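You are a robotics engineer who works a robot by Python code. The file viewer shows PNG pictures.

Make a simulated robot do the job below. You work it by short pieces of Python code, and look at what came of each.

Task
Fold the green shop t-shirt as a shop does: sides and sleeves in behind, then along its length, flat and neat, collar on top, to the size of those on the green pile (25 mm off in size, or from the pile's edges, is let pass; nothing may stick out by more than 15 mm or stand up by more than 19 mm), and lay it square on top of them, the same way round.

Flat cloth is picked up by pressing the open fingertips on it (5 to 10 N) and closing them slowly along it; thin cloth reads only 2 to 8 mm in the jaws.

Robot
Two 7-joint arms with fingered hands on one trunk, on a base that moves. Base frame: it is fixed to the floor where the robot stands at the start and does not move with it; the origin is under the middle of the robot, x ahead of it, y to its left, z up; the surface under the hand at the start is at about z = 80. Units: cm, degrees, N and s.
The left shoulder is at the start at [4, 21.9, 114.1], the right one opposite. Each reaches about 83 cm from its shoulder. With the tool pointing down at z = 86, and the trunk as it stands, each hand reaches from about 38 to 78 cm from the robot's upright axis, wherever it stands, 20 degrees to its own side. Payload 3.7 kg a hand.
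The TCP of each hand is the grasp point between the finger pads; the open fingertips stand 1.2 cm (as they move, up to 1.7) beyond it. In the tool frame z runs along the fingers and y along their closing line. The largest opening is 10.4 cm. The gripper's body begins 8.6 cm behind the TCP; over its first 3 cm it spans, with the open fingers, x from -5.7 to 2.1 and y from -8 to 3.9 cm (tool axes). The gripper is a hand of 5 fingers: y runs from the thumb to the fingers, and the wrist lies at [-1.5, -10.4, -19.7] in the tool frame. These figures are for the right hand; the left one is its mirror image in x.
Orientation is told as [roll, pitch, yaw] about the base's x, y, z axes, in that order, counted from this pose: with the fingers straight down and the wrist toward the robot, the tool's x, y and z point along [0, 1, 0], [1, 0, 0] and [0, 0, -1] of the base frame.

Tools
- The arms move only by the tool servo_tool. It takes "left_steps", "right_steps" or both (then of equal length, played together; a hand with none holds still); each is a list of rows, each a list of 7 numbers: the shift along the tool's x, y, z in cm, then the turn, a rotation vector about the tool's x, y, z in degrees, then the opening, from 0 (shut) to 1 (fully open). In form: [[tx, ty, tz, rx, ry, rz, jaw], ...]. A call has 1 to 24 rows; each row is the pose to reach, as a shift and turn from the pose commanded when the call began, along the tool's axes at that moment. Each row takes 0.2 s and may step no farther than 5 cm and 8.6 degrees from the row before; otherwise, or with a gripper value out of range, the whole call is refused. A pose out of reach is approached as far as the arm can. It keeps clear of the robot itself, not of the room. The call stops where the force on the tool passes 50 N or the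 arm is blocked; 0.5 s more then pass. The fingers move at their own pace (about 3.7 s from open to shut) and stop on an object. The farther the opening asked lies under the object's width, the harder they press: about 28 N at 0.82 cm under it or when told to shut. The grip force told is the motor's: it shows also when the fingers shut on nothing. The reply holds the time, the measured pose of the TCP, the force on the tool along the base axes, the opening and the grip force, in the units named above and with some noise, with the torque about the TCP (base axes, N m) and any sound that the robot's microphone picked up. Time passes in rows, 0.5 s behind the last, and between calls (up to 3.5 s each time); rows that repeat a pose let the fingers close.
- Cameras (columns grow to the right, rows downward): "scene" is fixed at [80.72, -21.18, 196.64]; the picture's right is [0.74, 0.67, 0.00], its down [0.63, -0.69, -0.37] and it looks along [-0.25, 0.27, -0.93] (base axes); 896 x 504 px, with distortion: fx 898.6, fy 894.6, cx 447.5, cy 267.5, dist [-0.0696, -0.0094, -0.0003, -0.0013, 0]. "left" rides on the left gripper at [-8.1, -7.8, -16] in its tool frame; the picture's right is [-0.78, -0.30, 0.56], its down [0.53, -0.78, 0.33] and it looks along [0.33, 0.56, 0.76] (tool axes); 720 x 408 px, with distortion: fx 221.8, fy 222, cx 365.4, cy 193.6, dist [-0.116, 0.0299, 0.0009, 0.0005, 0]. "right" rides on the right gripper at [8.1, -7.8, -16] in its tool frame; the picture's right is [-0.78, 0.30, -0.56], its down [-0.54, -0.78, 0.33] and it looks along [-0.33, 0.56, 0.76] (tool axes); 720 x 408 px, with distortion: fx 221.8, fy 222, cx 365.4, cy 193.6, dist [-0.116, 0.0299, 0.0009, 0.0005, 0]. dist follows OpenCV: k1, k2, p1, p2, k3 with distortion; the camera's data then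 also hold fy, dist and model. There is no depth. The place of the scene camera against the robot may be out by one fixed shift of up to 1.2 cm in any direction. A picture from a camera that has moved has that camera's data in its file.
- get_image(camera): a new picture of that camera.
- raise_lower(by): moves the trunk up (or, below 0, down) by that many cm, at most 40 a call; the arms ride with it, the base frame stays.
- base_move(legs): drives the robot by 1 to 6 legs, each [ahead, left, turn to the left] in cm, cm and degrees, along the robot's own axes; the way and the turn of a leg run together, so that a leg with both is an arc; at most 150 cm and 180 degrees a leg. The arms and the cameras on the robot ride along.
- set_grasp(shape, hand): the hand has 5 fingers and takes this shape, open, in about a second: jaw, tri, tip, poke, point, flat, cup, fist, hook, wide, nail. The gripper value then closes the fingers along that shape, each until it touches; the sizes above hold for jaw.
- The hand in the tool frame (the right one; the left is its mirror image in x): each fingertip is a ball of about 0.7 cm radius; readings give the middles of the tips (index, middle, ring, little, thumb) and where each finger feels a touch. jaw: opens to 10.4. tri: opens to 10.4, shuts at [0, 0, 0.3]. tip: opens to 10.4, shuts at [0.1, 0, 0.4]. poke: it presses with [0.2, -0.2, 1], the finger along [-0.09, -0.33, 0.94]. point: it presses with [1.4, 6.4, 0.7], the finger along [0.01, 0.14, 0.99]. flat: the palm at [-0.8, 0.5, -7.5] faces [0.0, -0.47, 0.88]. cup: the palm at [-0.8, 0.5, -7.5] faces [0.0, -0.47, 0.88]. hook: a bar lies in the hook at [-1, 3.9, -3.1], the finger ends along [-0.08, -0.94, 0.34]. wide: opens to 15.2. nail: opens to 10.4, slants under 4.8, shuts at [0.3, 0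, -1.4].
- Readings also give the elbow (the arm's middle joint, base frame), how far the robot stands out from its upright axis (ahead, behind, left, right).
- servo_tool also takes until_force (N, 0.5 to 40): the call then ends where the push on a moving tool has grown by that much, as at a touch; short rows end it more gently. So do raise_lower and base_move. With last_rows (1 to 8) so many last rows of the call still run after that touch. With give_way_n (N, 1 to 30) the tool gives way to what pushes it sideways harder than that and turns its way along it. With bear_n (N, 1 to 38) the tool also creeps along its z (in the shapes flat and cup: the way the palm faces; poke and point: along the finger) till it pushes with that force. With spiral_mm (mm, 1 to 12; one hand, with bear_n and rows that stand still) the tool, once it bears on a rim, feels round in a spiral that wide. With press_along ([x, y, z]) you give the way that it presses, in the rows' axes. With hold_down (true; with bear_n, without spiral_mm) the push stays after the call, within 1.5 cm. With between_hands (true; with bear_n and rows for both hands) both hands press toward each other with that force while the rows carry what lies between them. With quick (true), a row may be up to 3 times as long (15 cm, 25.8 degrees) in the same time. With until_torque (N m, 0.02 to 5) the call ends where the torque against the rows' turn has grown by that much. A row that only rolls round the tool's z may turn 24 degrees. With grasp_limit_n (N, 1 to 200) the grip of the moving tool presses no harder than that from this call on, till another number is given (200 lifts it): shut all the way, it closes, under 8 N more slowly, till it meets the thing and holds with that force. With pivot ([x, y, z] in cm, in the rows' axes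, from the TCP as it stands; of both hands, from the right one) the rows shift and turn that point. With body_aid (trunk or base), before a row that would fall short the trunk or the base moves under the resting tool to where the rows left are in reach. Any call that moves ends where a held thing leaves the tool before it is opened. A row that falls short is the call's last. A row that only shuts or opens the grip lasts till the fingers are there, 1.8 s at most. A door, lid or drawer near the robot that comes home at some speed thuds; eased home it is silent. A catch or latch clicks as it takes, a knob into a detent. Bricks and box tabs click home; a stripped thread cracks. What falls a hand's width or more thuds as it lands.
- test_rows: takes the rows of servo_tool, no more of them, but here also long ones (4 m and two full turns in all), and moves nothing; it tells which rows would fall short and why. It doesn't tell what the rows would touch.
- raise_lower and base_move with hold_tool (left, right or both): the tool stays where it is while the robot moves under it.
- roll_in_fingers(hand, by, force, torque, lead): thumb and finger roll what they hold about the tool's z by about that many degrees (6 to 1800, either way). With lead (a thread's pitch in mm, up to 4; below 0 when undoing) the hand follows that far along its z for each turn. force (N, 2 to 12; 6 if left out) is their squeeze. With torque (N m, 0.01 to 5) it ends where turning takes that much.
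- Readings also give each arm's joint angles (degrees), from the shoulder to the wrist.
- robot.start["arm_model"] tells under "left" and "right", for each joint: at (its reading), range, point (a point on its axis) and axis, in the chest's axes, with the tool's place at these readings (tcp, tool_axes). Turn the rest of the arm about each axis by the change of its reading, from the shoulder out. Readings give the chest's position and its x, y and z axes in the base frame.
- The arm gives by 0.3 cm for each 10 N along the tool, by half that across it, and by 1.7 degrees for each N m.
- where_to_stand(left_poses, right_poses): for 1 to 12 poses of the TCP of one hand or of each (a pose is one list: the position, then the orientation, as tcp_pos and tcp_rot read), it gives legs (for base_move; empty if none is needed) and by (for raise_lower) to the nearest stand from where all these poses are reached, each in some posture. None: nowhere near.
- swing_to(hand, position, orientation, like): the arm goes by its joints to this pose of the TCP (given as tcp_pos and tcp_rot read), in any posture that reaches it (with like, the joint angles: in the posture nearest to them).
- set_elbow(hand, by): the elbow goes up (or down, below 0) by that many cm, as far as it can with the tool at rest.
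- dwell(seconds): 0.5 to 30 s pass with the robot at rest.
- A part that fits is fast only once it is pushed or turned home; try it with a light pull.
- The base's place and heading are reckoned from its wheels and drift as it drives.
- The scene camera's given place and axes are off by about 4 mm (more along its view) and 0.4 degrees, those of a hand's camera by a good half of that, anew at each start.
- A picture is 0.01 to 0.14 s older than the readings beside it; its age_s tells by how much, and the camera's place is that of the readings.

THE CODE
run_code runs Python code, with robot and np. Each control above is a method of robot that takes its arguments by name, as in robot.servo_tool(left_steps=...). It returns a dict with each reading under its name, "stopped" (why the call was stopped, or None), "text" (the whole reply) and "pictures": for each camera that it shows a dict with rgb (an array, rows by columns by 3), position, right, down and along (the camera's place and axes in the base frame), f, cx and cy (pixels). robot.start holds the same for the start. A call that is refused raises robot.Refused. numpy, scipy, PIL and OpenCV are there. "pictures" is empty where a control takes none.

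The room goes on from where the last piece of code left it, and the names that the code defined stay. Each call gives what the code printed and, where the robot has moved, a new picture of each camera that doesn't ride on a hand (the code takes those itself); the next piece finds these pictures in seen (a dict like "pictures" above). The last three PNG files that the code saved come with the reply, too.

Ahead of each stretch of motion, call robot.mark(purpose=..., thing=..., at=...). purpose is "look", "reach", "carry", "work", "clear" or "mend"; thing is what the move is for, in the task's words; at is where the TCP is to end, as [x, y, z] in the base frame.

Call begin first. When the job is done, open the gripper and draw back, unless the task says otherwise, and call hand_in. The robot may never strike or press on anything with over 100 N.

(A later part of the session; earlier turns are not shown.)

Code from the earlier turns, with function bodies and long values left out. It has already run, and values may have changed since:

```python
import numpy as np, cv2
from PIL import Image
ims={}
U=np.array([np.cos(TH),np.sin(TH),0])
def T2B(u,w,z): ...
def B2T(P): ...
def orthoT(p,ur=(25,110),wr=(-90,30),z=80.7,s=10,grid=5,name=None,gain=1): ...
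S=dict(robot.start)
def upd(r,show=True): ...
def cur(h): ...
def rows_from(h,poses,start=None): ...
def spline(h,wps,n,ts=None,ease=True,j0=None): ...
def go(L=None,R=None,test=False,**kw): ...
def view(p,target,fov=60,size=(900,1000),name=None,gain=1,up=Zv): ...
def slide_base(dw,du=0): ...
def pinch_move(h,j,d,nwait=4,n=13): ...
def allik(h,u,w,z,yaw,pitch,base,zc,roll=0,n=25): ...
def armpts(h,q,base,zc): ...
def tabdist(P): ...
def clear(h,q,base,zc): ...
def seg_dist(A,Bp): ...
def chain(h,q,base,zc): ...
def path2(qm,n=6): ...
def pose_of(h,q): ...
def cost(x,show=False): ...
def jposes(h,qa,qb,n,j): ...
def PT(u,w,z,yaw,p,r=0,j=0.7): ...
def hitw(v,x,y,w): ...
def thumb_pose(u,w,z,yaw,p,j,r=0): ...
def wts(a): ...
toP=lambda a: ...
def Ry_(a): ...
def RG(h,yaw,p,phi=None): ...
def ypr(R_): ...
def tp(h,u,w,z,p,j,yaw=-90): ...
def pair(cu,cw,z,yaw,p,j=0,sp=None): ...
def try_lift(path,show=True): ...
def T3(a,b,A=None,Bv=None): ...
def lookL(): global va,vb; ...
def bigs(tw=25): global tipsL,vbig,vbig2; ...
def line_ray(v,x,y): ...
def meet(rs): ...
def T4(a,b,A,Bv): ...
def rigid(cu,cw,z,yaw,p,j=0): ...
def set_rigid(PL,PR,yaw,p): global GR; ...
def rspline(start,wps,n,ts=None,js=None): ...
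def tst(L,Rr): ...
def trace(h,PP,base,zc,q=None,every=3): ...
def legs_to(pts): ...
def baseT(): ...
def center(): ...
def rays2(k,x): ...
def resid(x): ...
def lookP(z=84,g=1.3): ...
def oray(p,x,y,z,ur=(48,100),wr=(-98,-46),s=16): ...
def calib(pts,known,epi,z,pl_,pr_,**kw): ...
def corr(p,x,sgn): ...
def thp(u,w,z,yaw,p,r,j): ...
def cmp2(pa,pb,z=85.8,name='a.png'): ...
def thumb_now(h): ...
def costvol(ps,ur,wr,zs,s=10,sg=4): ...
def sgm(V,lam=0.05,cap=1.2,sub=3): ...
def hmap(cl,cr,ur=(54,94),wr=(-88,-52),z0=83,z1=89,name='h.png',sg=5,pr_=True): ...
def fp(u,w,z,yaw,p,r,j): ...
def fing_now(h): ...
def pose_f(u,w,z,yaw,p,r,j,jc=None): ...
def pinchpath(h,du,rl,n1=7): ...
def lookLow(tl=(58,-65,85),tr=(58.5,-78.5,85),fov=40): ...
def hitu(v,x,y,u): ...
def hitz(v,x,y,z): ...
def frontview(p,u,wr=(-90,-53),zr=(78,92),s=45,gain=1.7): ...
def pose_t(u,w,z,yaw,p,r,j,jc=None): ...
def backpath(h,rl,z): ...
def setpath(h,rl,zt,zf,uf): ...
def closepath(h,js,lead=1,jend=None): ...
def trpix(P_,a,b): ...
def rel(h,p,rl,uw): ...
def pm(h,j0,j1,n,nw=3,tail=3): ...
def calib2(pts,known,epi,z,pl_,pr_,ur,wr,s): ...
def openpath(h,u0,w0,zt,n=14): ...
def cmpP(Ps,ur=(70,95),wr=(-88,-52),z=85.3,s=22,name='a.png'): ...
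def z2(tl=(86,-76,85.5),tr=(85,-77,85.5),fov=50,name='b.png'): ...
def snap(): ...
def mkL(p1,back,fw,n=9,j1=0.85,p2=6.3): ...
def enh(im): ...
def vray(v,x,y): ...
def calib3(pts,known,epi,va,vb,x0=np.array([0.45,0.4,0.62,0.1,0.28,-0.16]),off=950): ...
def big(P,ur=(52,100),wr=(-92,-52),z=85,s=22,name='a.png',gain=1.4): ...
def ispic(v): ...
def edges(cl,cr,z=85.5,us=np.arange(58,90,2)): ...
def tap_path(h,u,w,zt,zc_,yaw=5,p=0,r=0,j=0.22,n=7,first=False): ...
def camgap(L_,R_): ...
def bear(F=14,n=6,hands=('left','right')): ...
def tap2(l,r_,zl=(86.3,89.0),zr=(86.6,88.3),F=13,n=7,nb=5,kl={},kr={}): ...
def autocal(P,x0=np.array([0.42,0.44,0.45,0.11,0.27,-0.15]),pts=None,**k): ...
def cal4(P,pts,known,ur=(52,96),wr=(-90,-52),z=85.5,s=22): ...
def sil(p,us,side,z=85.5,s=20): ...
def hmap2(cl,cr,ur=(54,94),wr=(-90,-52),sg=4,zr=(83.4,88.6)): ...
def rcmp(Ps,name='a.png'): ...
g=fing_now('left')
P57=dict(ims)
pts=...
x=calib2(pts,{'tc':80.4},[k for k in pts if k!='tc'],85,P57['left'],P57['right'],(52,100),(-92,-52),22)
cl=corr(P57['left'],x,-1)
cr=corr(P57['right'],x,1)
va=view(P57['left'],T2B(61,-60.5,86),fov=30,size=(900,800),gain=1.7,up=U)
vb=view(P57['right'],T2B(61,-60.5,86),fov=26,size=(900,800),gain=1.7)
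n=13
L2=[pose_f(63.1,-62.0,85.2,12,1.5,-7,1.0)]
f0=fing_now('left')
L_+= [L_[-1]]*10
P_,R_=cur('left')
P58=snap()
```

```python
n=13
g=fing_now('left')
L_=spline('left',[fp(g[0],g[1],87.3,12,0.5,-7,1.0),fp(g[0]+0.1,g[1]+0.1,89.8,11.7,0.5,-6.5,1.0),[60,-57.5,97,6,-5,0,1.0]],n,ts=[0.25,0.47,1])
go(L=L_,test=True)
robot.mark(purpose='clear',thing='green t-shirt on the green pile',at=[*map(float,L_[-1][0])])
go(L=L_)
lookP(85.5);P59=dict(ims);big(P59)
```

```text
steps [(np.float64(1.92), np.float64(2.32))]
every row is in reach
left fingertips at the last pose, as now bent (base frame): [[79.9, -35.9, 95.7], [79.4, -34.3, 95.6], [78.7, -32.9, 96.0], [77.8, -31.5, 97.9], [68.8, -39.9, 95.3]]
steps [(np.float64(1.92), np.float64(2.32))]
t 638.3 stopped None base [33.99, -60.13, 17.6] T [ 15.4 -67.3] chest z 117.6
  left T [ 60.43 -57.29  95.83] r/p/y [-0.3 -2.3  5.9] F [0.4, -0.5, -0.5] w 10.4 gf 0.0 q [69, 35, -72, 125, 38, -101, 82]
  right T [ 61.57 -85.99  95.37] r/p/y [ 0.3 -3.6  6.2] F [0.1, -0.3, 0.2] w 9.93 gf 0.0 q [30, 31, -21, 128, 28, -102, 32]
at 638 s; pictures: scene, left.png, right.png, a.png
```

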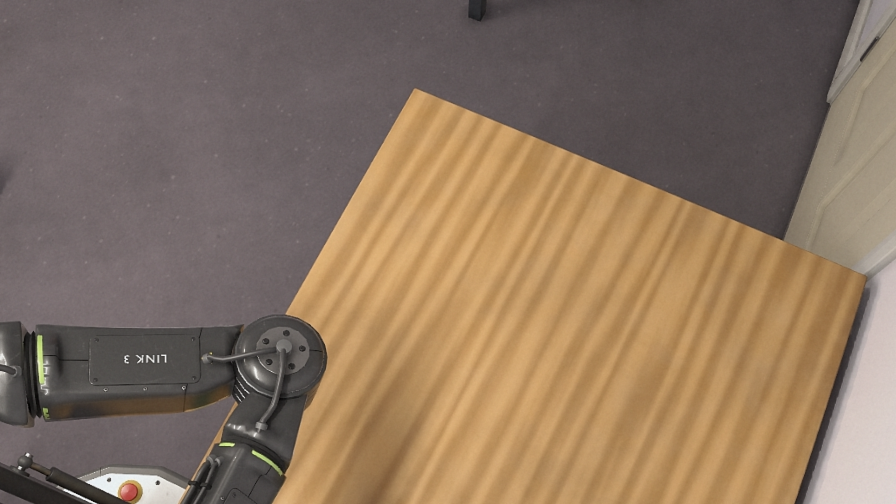

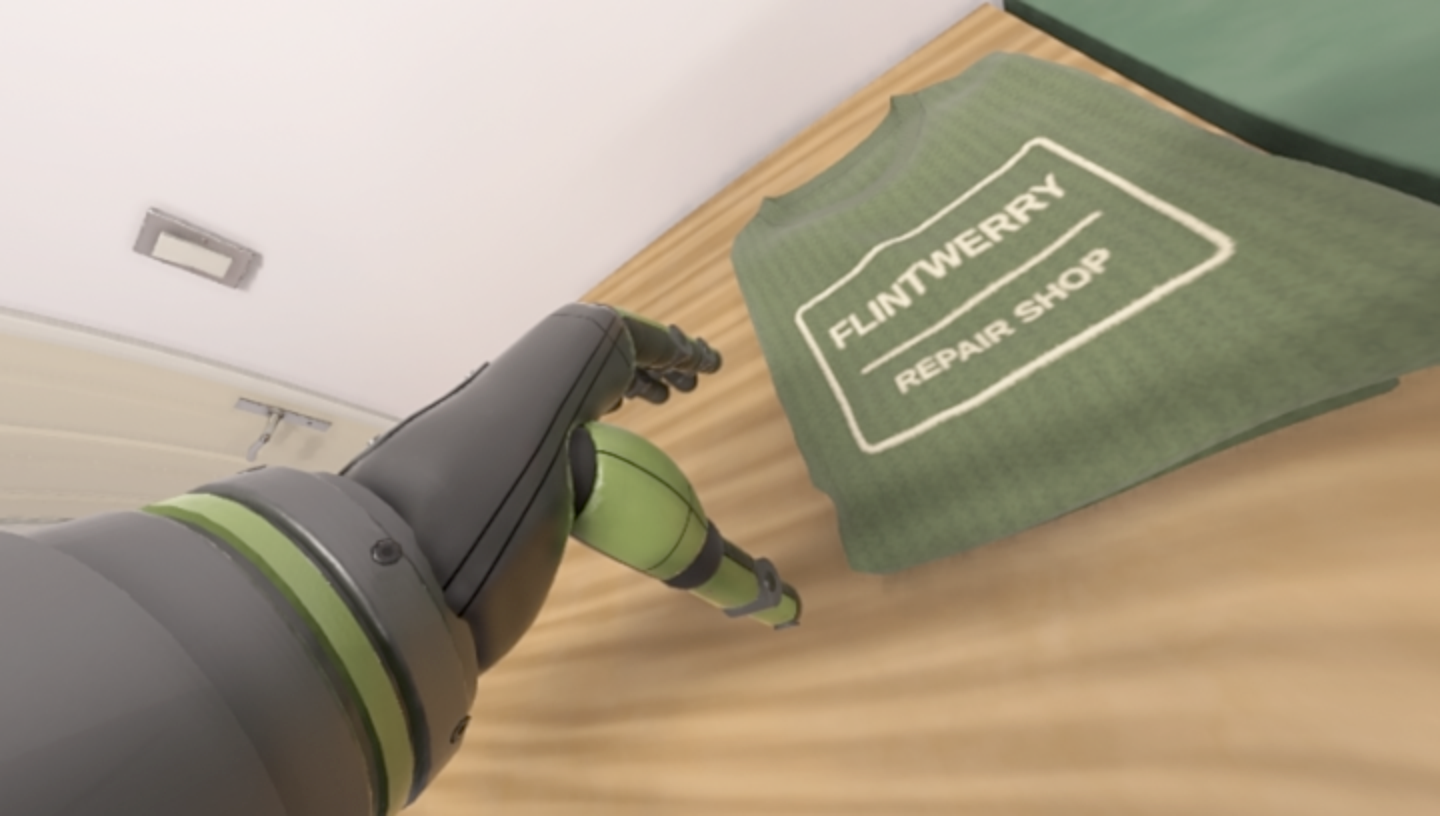

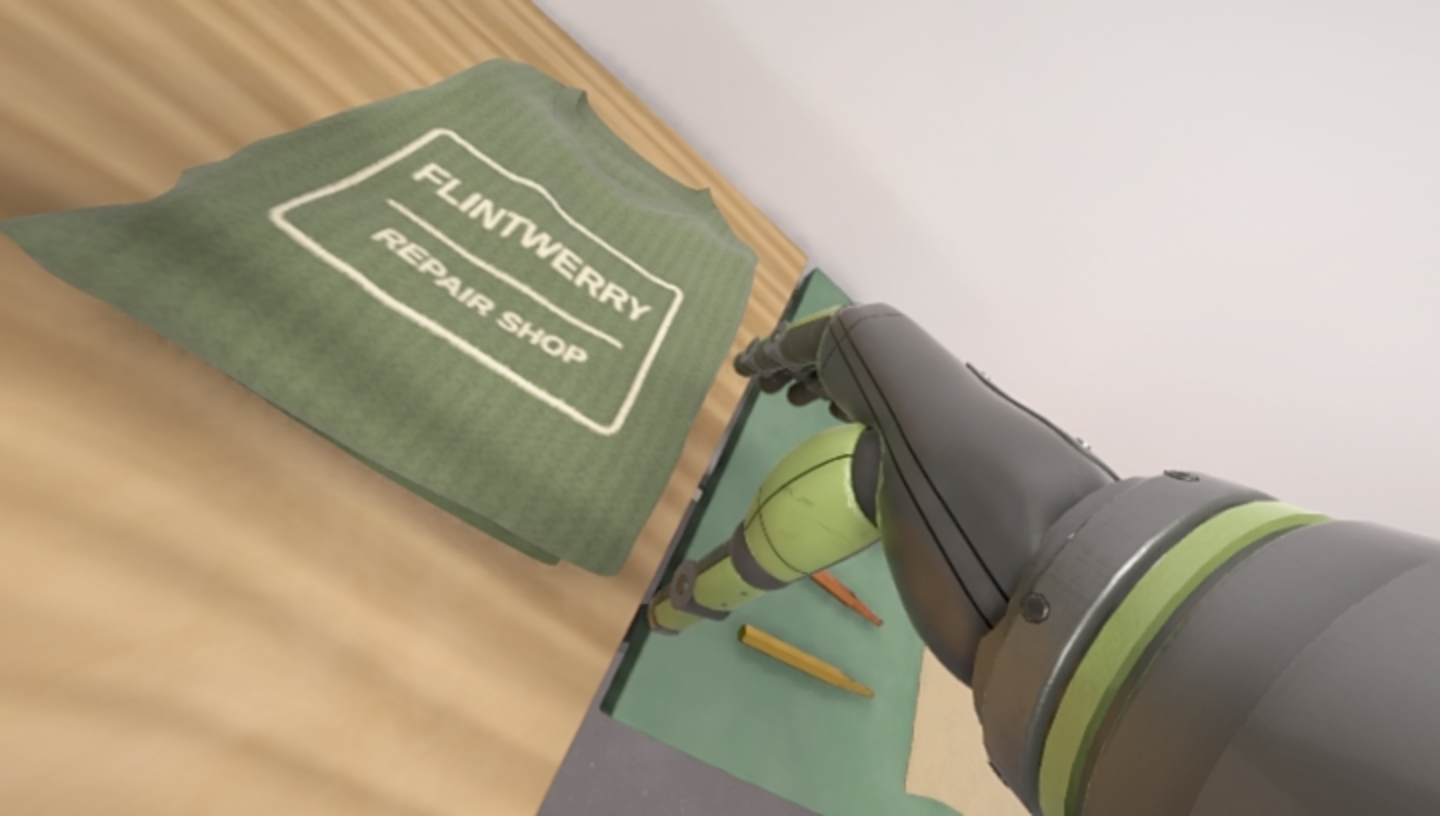

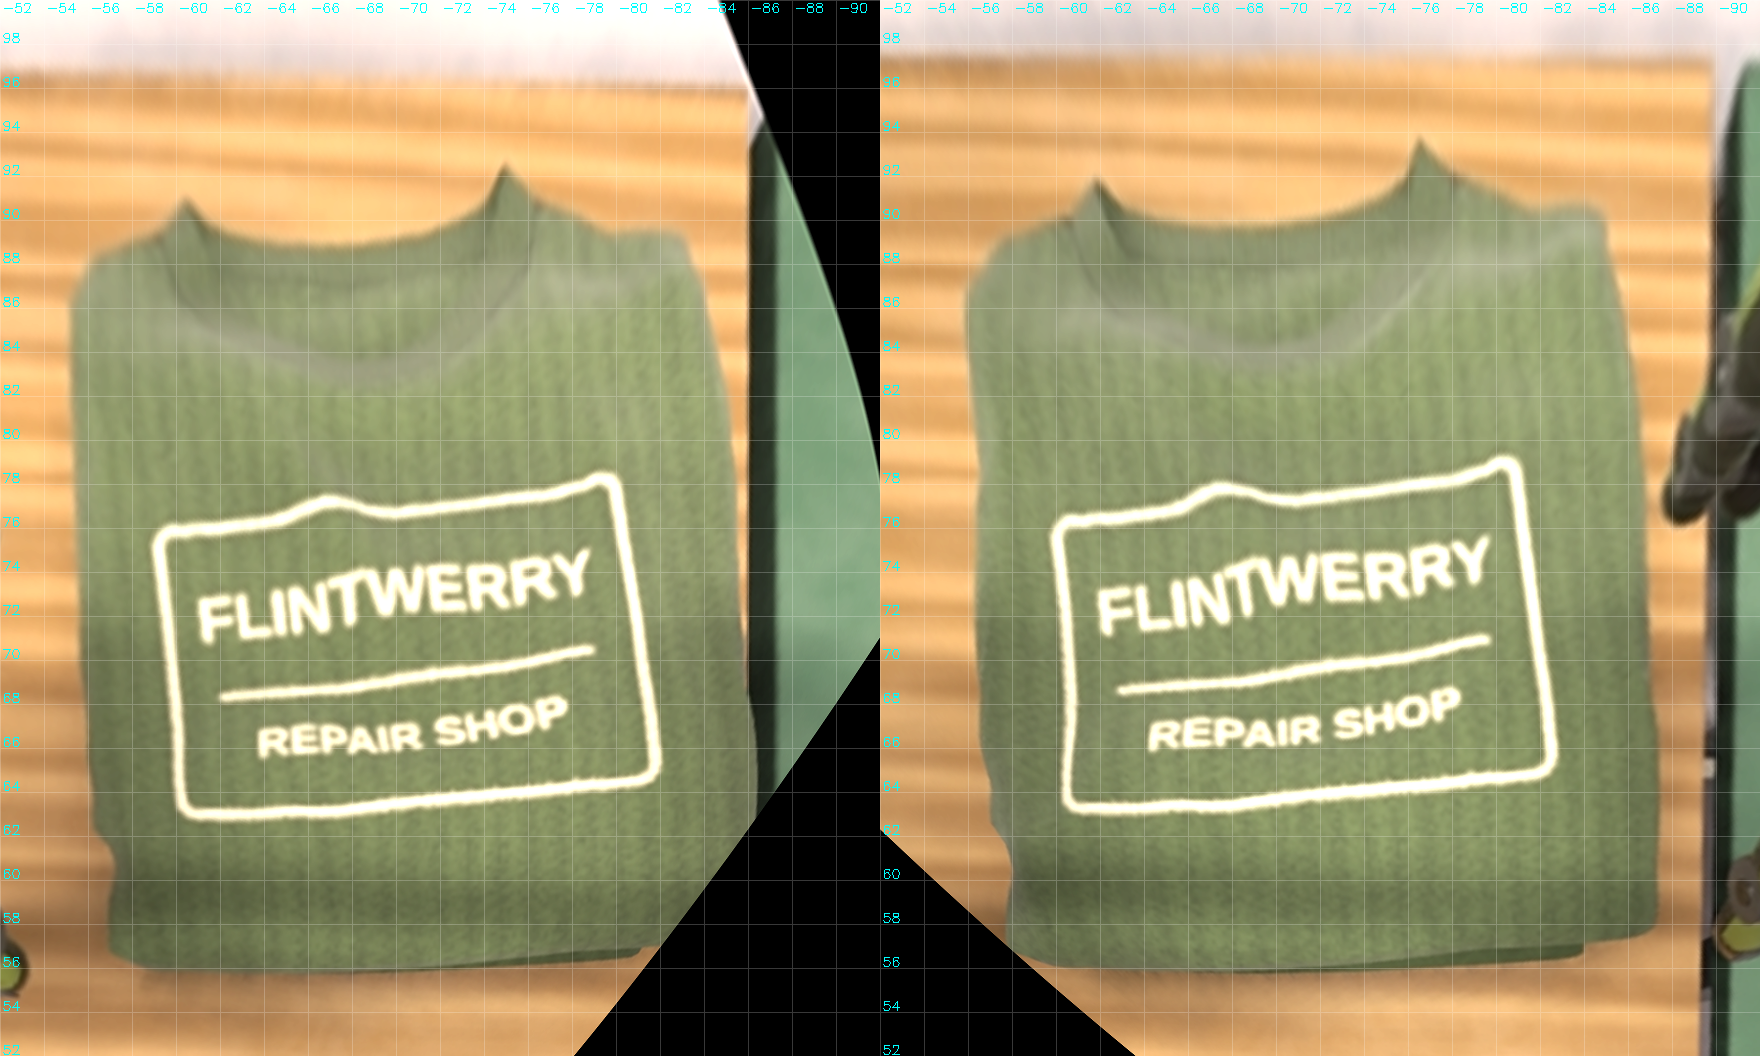

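```python
pts={'tc':((748,90),(1714,60)),'TL':((163,532),(1061,524)),'TR':((608,480),(1511,465)),'BL':((186,812),(1073,807)),'BR':((651,776),(1546,770)),'tipL':((186,198),(1096,178)),'tipR':((505,163),(1420,137)),'l1':((223,697),(1120,691)),'l2':((592,650),(1487,640))}
x=calib2(pts,{'tc':80.4},[k for k in pts if k!='tc'],85,P59['left'],P59['right'],(52,100),(-92,-52),22)
cl=corr(P59['left'],x,-1);cr=corr(P59['right'],x,1)
Hm,C=hmap2(cl,cr)
res=edges(cl,cr)
Image.fromarray(np.hstack([orthoT(q,(52,96),(-90,-52),z=85.5,s=24,grid=2,gain=1.5) for q in (cl,cr)])).save('a.png')
th=np.radians(4.5)
rot=lambda u,w:(round((u-75)*np.cos(th)+(w+71)*np.sin(th),1),round((w+71)*np.cos(th)-(u-75)*np.sin(th),1))
print('pile  ',[rot(*p) for p in[(56.2,-62),(56.5,-70),(58.3,-85.5),(58,-57.9),(87,-55.6),(88,-84),(92,-62.3),(93.3,-76.5)]])
print('shirt ',[rot(*p) for p in[(55.7,-62),(55.8,-70),(57.3,-85),(57,-57.6),(66,-57),(76,-56.3),(86,-56.3),(64,-86.4),(76,-85.7),(82,-85.1),(92,-61),(93.3,-75.9)]])
```

```text
[ 0.45  0.47  0.31  0.09  0.25 -0.16]
   tc [104.4 -90.8  80.4] 0.0
   TL [ 75.6 -60.1  85.5] 0.02
   TR [ 77.7 -80.   85.9] 0.01
   BL [ 62.7 -61.2  86.3] 0.0
   BR [ 64.2 -81.6  86.3] 0.02
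   tipL [ 92.1 -61.   84.6] 0.02
   tipR [ 93.5 -75.9  84.8] 0.01
   l1 [ 68.1 -62.7  85.5] 0.0
   l2 [ 69.8 -79.   86.3] 0.01
       -56   -58   -60   -62   -64   -66   -68   -70   -72   -74   -76   -78   -80   -82   -84   -86
  90  84.5  84.6  84.7  84.8  84.4  84.5  84.5  84.4  84.4  84.2  84.6  84.7  84.7  85.1  85.1  84.1
  88  85.1  84.9  84.5  84.7  84.1  84.3  84.1  84.3  84.3  84.4  85.1  85.1  85.0  85.9  85.5  85.4
  86  85.5  85.3  84.9  84.8  84.3  84.4  84.3  84.4  84.5     .  85.3  85.8  85.9  86.4  86.0  85.2
  84  85.9  85.8  85.6  85.7  85.6  85.2  84.9  84.8  85.1  85.6  85.9  86.0  86.1  86.4  86.3     .
  82  85.4  86.0  85.7  86.0  86.2  86.1  85.9  85.8  85.7  85.8  85.9  85.9  85.9  86.1  86.4     .
  80  85.3  85.9  85.7  85.7  86.2  86.1  85.7  85.6  85.5  85.5  85.5  85.7  86.1  86.1  86.3  86.4
  78  84.9  85.7  85.5  85.5  85.7  86.1  85.6  85.4  85.4  85.4  85.5  85.7  86.1  86.1  86.2  85.2
  76  85.3  85.7  85.5  85.5  85.5  85.8  86.1  85.7  85.7  85.7  85.7  85.7  86.1  86.1  86.1  85.5
  74  85.5  85.7  85.4  85.4  85.4  85.5  86.0  86.1  86.1  85.9  85.9  85.9  86.2  86.1  86.1  85.6
  72  85.6  85.8  85.4  85.4  85.4  85.3  85.6  86.1  86.1  85.8  85.8  86.1  86.3  86.2  86.2  85.6
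  70  85.6  85.9  85.5  85.4  85.4  85.3  85.3  85.8  85.9  85.8  86.0  86.3  86.3  86.3  86.3  88.5
  68  85.6  86.1  85.6  85.5  85.6  85.6  85.6  85.6  85.7  85.7  86.0  86.3  86.3  86.3  86.3  88.5
  66  85.8  86.2  86.0  86.0  86.0  86.0  85.7  85.4  85.5  85.8  86.2  86.3  86.3  86.3  86.4  88.1
  64  85.4  86.1  86.3  86.3  86.3  86.3  86.0  86.1  86.2  86.3  86.4  86.4  86.4  86.3  86.4  87.3
  63  85.3     .  86.4  86.5  86.4  86.4  86.2  86.3  86.4  86.5  86.4  86.3  86.2  86.3  86.4  83.4
  62  85.3     .  86.7  86.5  86.5  86.4  86.0  85.8  85.7  85.7  85.7  86.0  86.0  86.2  86.4     .
  61  85.1  85.6  86.8  86.5  86.4  86.2  85.5  85.4  85.3  85.4  85.7  86.0  86.0  86.2     .     .
  60  85.0  85.3  86.8  86.5  86.3  86.1  85.4  85.1  85.1  85.2  85.7  86.0  86.1  86.2     .     .
  59  85.6  85.2  86.7  86.4  86.2  85.9  85.3  85.0  85.0  85.2  85.6  85.9  86.1  86.0     .     .
  58     .  84.1  86.3  86.1  86.0  85.8  85.4  85.1  85.1  85.2  85.6  85.8  85.9     .     .     .
  57     .  83.6  86.1  85.7  85.7  85.6  85.3  85.1  85.1  85.1  85.3  85.6  85.4  83.4     .     .
pct [85.1 85.4 85.9 86.3 86.6 86.8]
 58  L  -57.6  -57.6 ->  -57.6 z 85.4 | R    nan  -86.4 ->    nan z  nan | width   nan
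 60  L  -58.0  -58.0 ->  -57.9 z 85.4 | R    nan  -86.5 ->    nan z  nan | width   nan
 62  L  -57.3  -57.2 ->  -57.3 z 85.6 | R    nan  -86.5 ->    nan z  nan | width   nan
 64  L  -57.0  -57.0 ->  -57.0 z 85.5 | R    nan  -86.5 ->    nan z  nan | width   nan
 66  L  -56.8  -56.5 ->  -56.9 z 86.0 | R    nan  -86.5 ->    nan z  nan | width   nan
 68  L  -56.7  -56.5 ->  -56.8 z 85.8 | R    nan  -86.2 ->    nan z  nan | width   nan
 70  L  -56.5  -56.4 ->  -56.6 z 85.7 | R  -86.2  -86.0 ->  -85.9 z 85.9 | width  29.4
 72  L  -56.5  -56.3 ->  -56.6 z 85.9 | R  -86.1  -86.0 ->  -85.9 z 85.8 | width  29.2
 74  L  -56.4  -56.4 ->  -56.4 z 85.5 | R  -86.0  -85.8 ->  -85.7 z 85.9 | width  29.4
 76  L  -56.3  -56.4 ->  -56.3 z 85.4 | R  -86.0  -85.8 ->  -85.8 z 85.8 | width  29.5
 78  L  -56.2  -56.5 ->  -56.1 z 85.0 | R  -86.0  -85.7 ->  -85.6 z 86.0 | width  29.5
 80  L  -56.2  -56.2 ->  -56.2 z 85.4 | R  -85.8  -85.5 ->  -85.4 z 85.9 | width  29.3
 82  L  -56.1  -56.1 ->  -56.2 z 85.6 | R  -85.5  -85.2 ->  -85.1 z 86.1 | width  28.9
 84  L  -56.1  -55.9 ->  -56.2 z 85.9 | R  -85.1  -84.8 ->  -84.7 z 86.0 | width  28.5
 86  L  -56.2  -56.2 ->  -56.3 z 85.6 | R  -84.7  -84.4 ->  -84.3 z 86.0 | width  28.0
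 88  L  -57.9  -58.1 ->  -57.7 z 84.9 | R  -84.0  -84.0 ->  -84.0 z 85.5 | width  26.3
pile   [(np.float64(-18.0), np.float64(10.4)), (np.float64(-18.4), np.float64(2.4)), (np.float64(-17.8), np.float64(-13.1)), (np.float64(-15.9), np.float64(14.4)), (np.float64(13.2), np.float64(14.4)), (np.float64(11.9), np.float64(-14.0)), (np.float64(17.6), np.float64(7.3)), (np.float64(17.8), np.float64(-6.9))]
shirt  [(np.float64(-18.5), np.float64(10.5)), (np.float64(-19.1), np.float64(2.5)), (np.float64(-18.7), np.float64(-12.6)), (np.float64(-16.9), np.float64(14.8)), (np.float64(-7.9), np.float64(14.7)), (np.float64(2.2), np.float64(14.6)), (np.float64(12.1), np.float64(13.8)), (np.float64(-12.2), np.float64(-14.5)), (np.float64(-0.2), np.float64(-14.7)), (np.float64(5.9), np.float64(-14.6)), (np.float64(17.7), np.float64(8.6)), (np.float64(17.9), np.float64(-6.3))]
at 638 s; pictures: h.png, a.png
```

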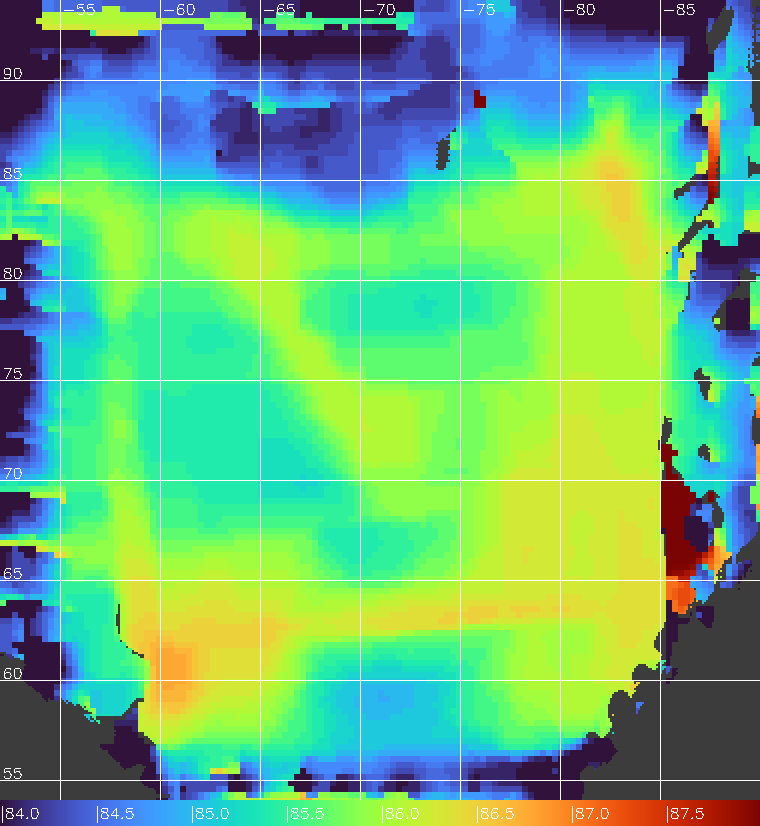

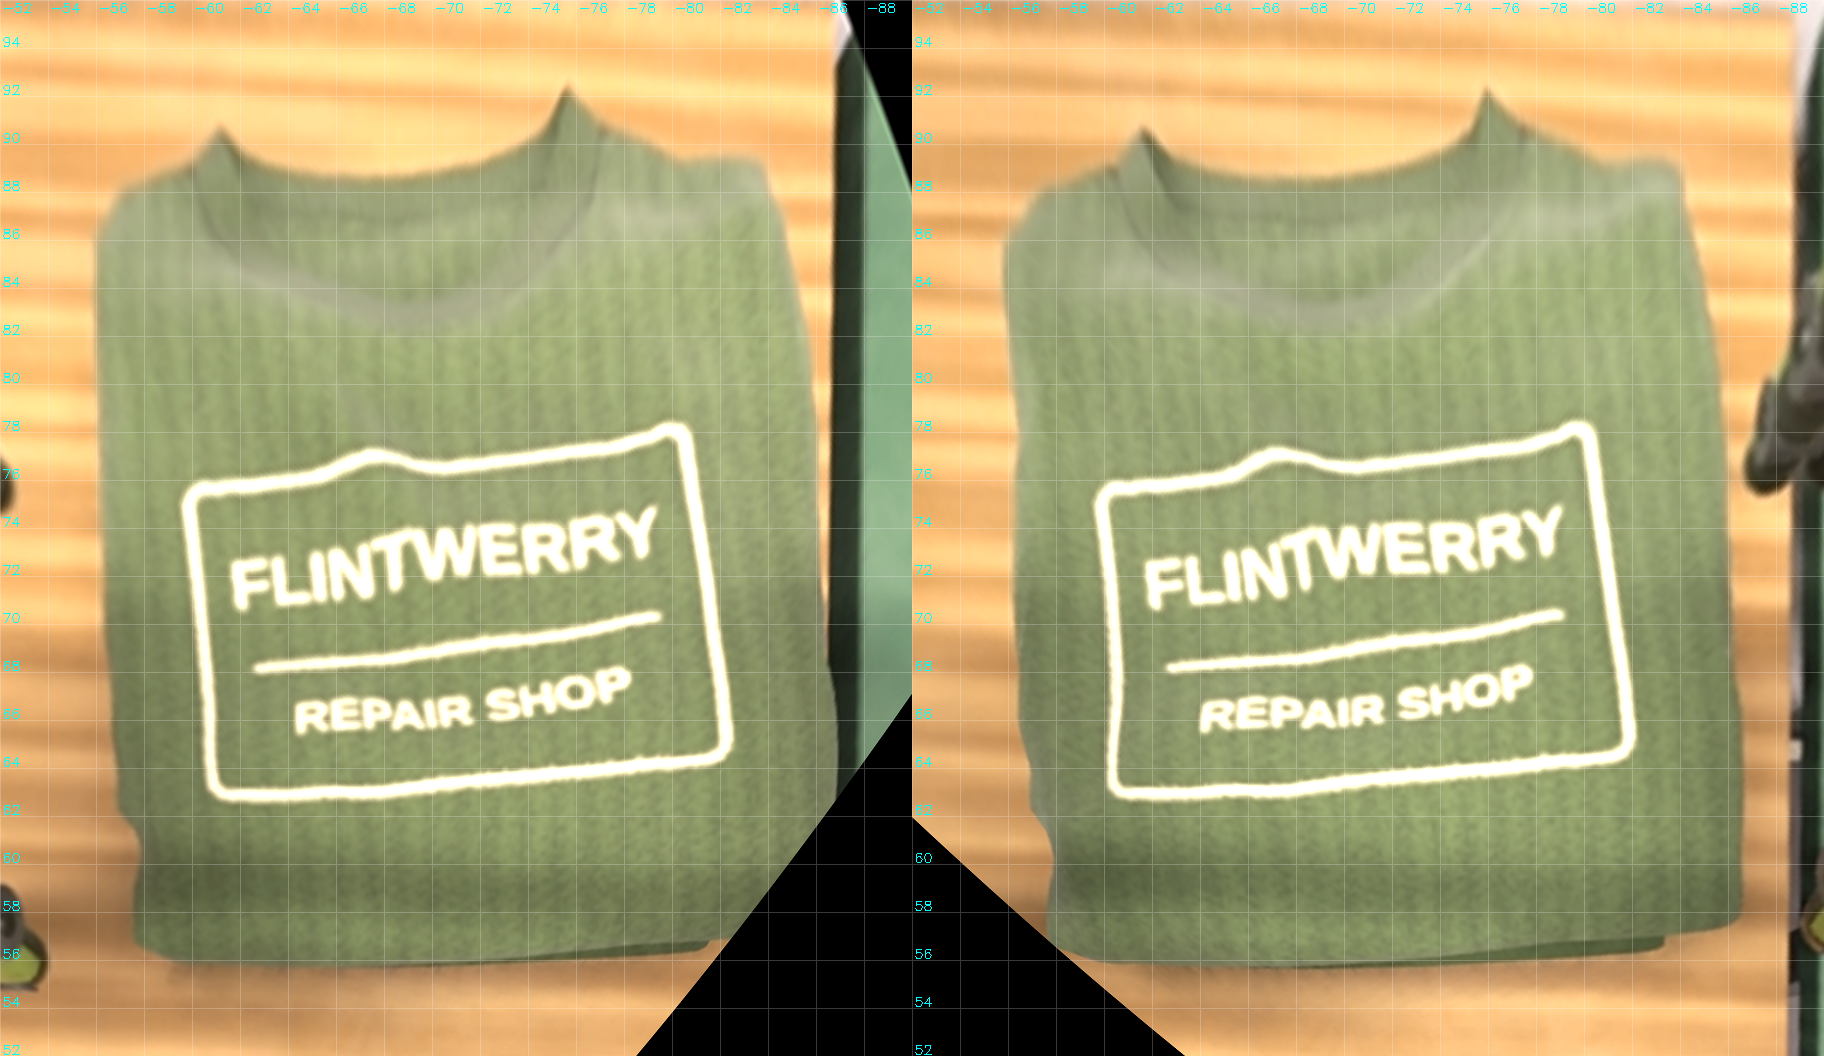

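```python
P_,R_=cur('left')
robot.mark(purpose='clear',thing='green t-shirt on the green pile',at=[*map(float,P_-20*U)])
r=upd(robot.base_move(legs=[[-20,0,0]]))
P60=snap()
va=view(ims['left'],T2B(68,-71,84),fov=48,size=(1000,760),gain=1.4);vb=view(ims['right'],T2B(68,-71,84),fov=48,size=(1000,760),gain=1.4)
Image.fromarray(np.hstack([va['rgb'],vb['rgb']])).save('a.png')
Image.fromarray(np.clip(255*(ims['right']['rgb']/255.)**0.7,0,255).astype(np.uint8)).resize((1440,816),Image.BICUBIC).save('right.png')
```

```text
t 640.4 stopped None base [15.45, -66.05, 17.1] T [ -4.1 -67.7] chest z 117.62
  left T [ 40.85 -57.53  95.85] r/p/y [-0.1 -2.5  6. ] F [0.3, -0.4, -0.4] w 10.4 gf 0.0 q [69, 35, -72, 125, 38, -102, 82]
  right T [ 42.04 -86.17  95.46] r/p/y [ 0.1 -4.   6.3] F [-0.1, -0.3, 0.2] w 9.93 gf 0.1 q [30, 31, -21, 128, 28, -102, 32]
at 640 s; pictures: scene, a.png, right.png
```

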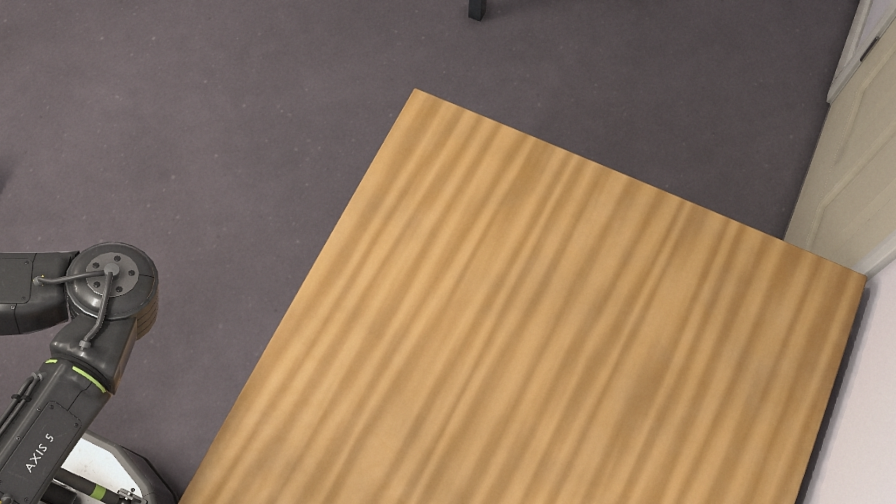

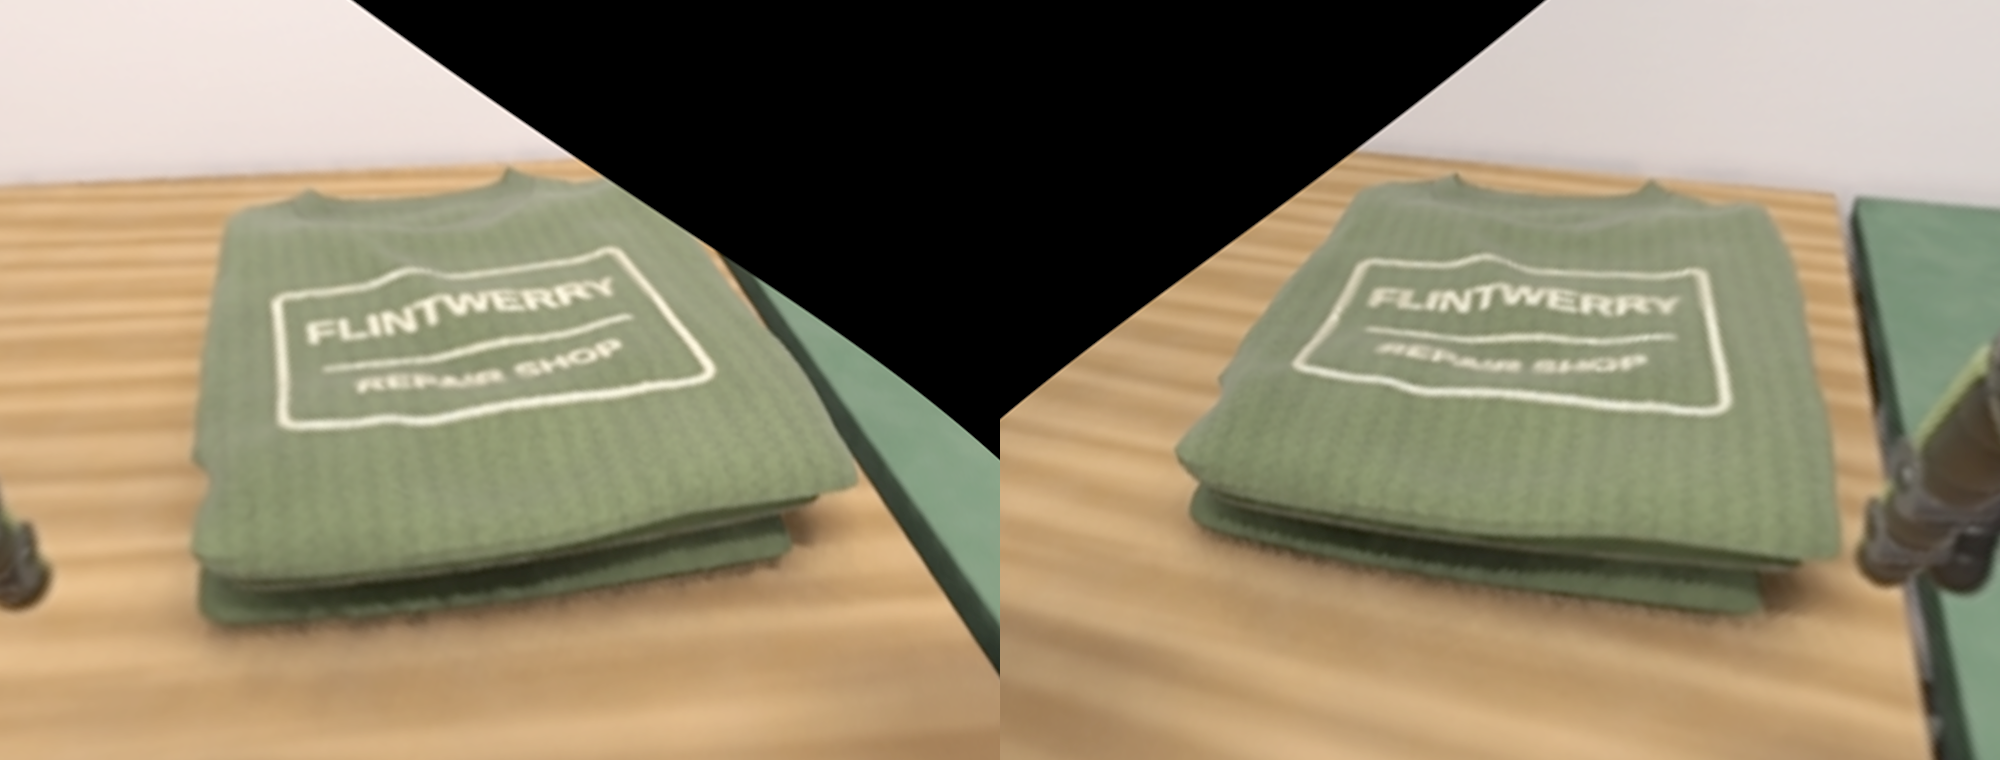

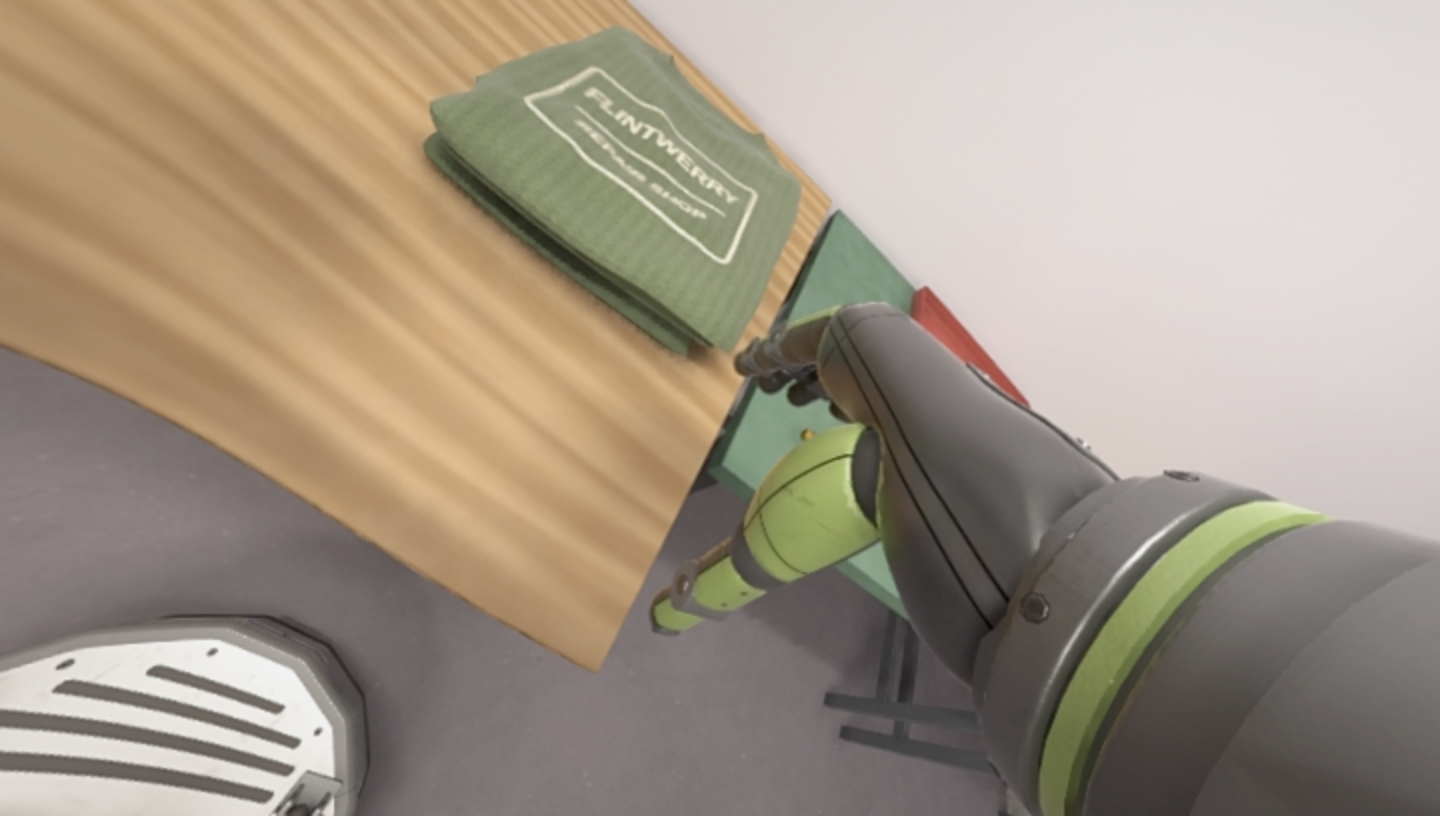

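Request:
hand_in()

```text
Handed in.
```

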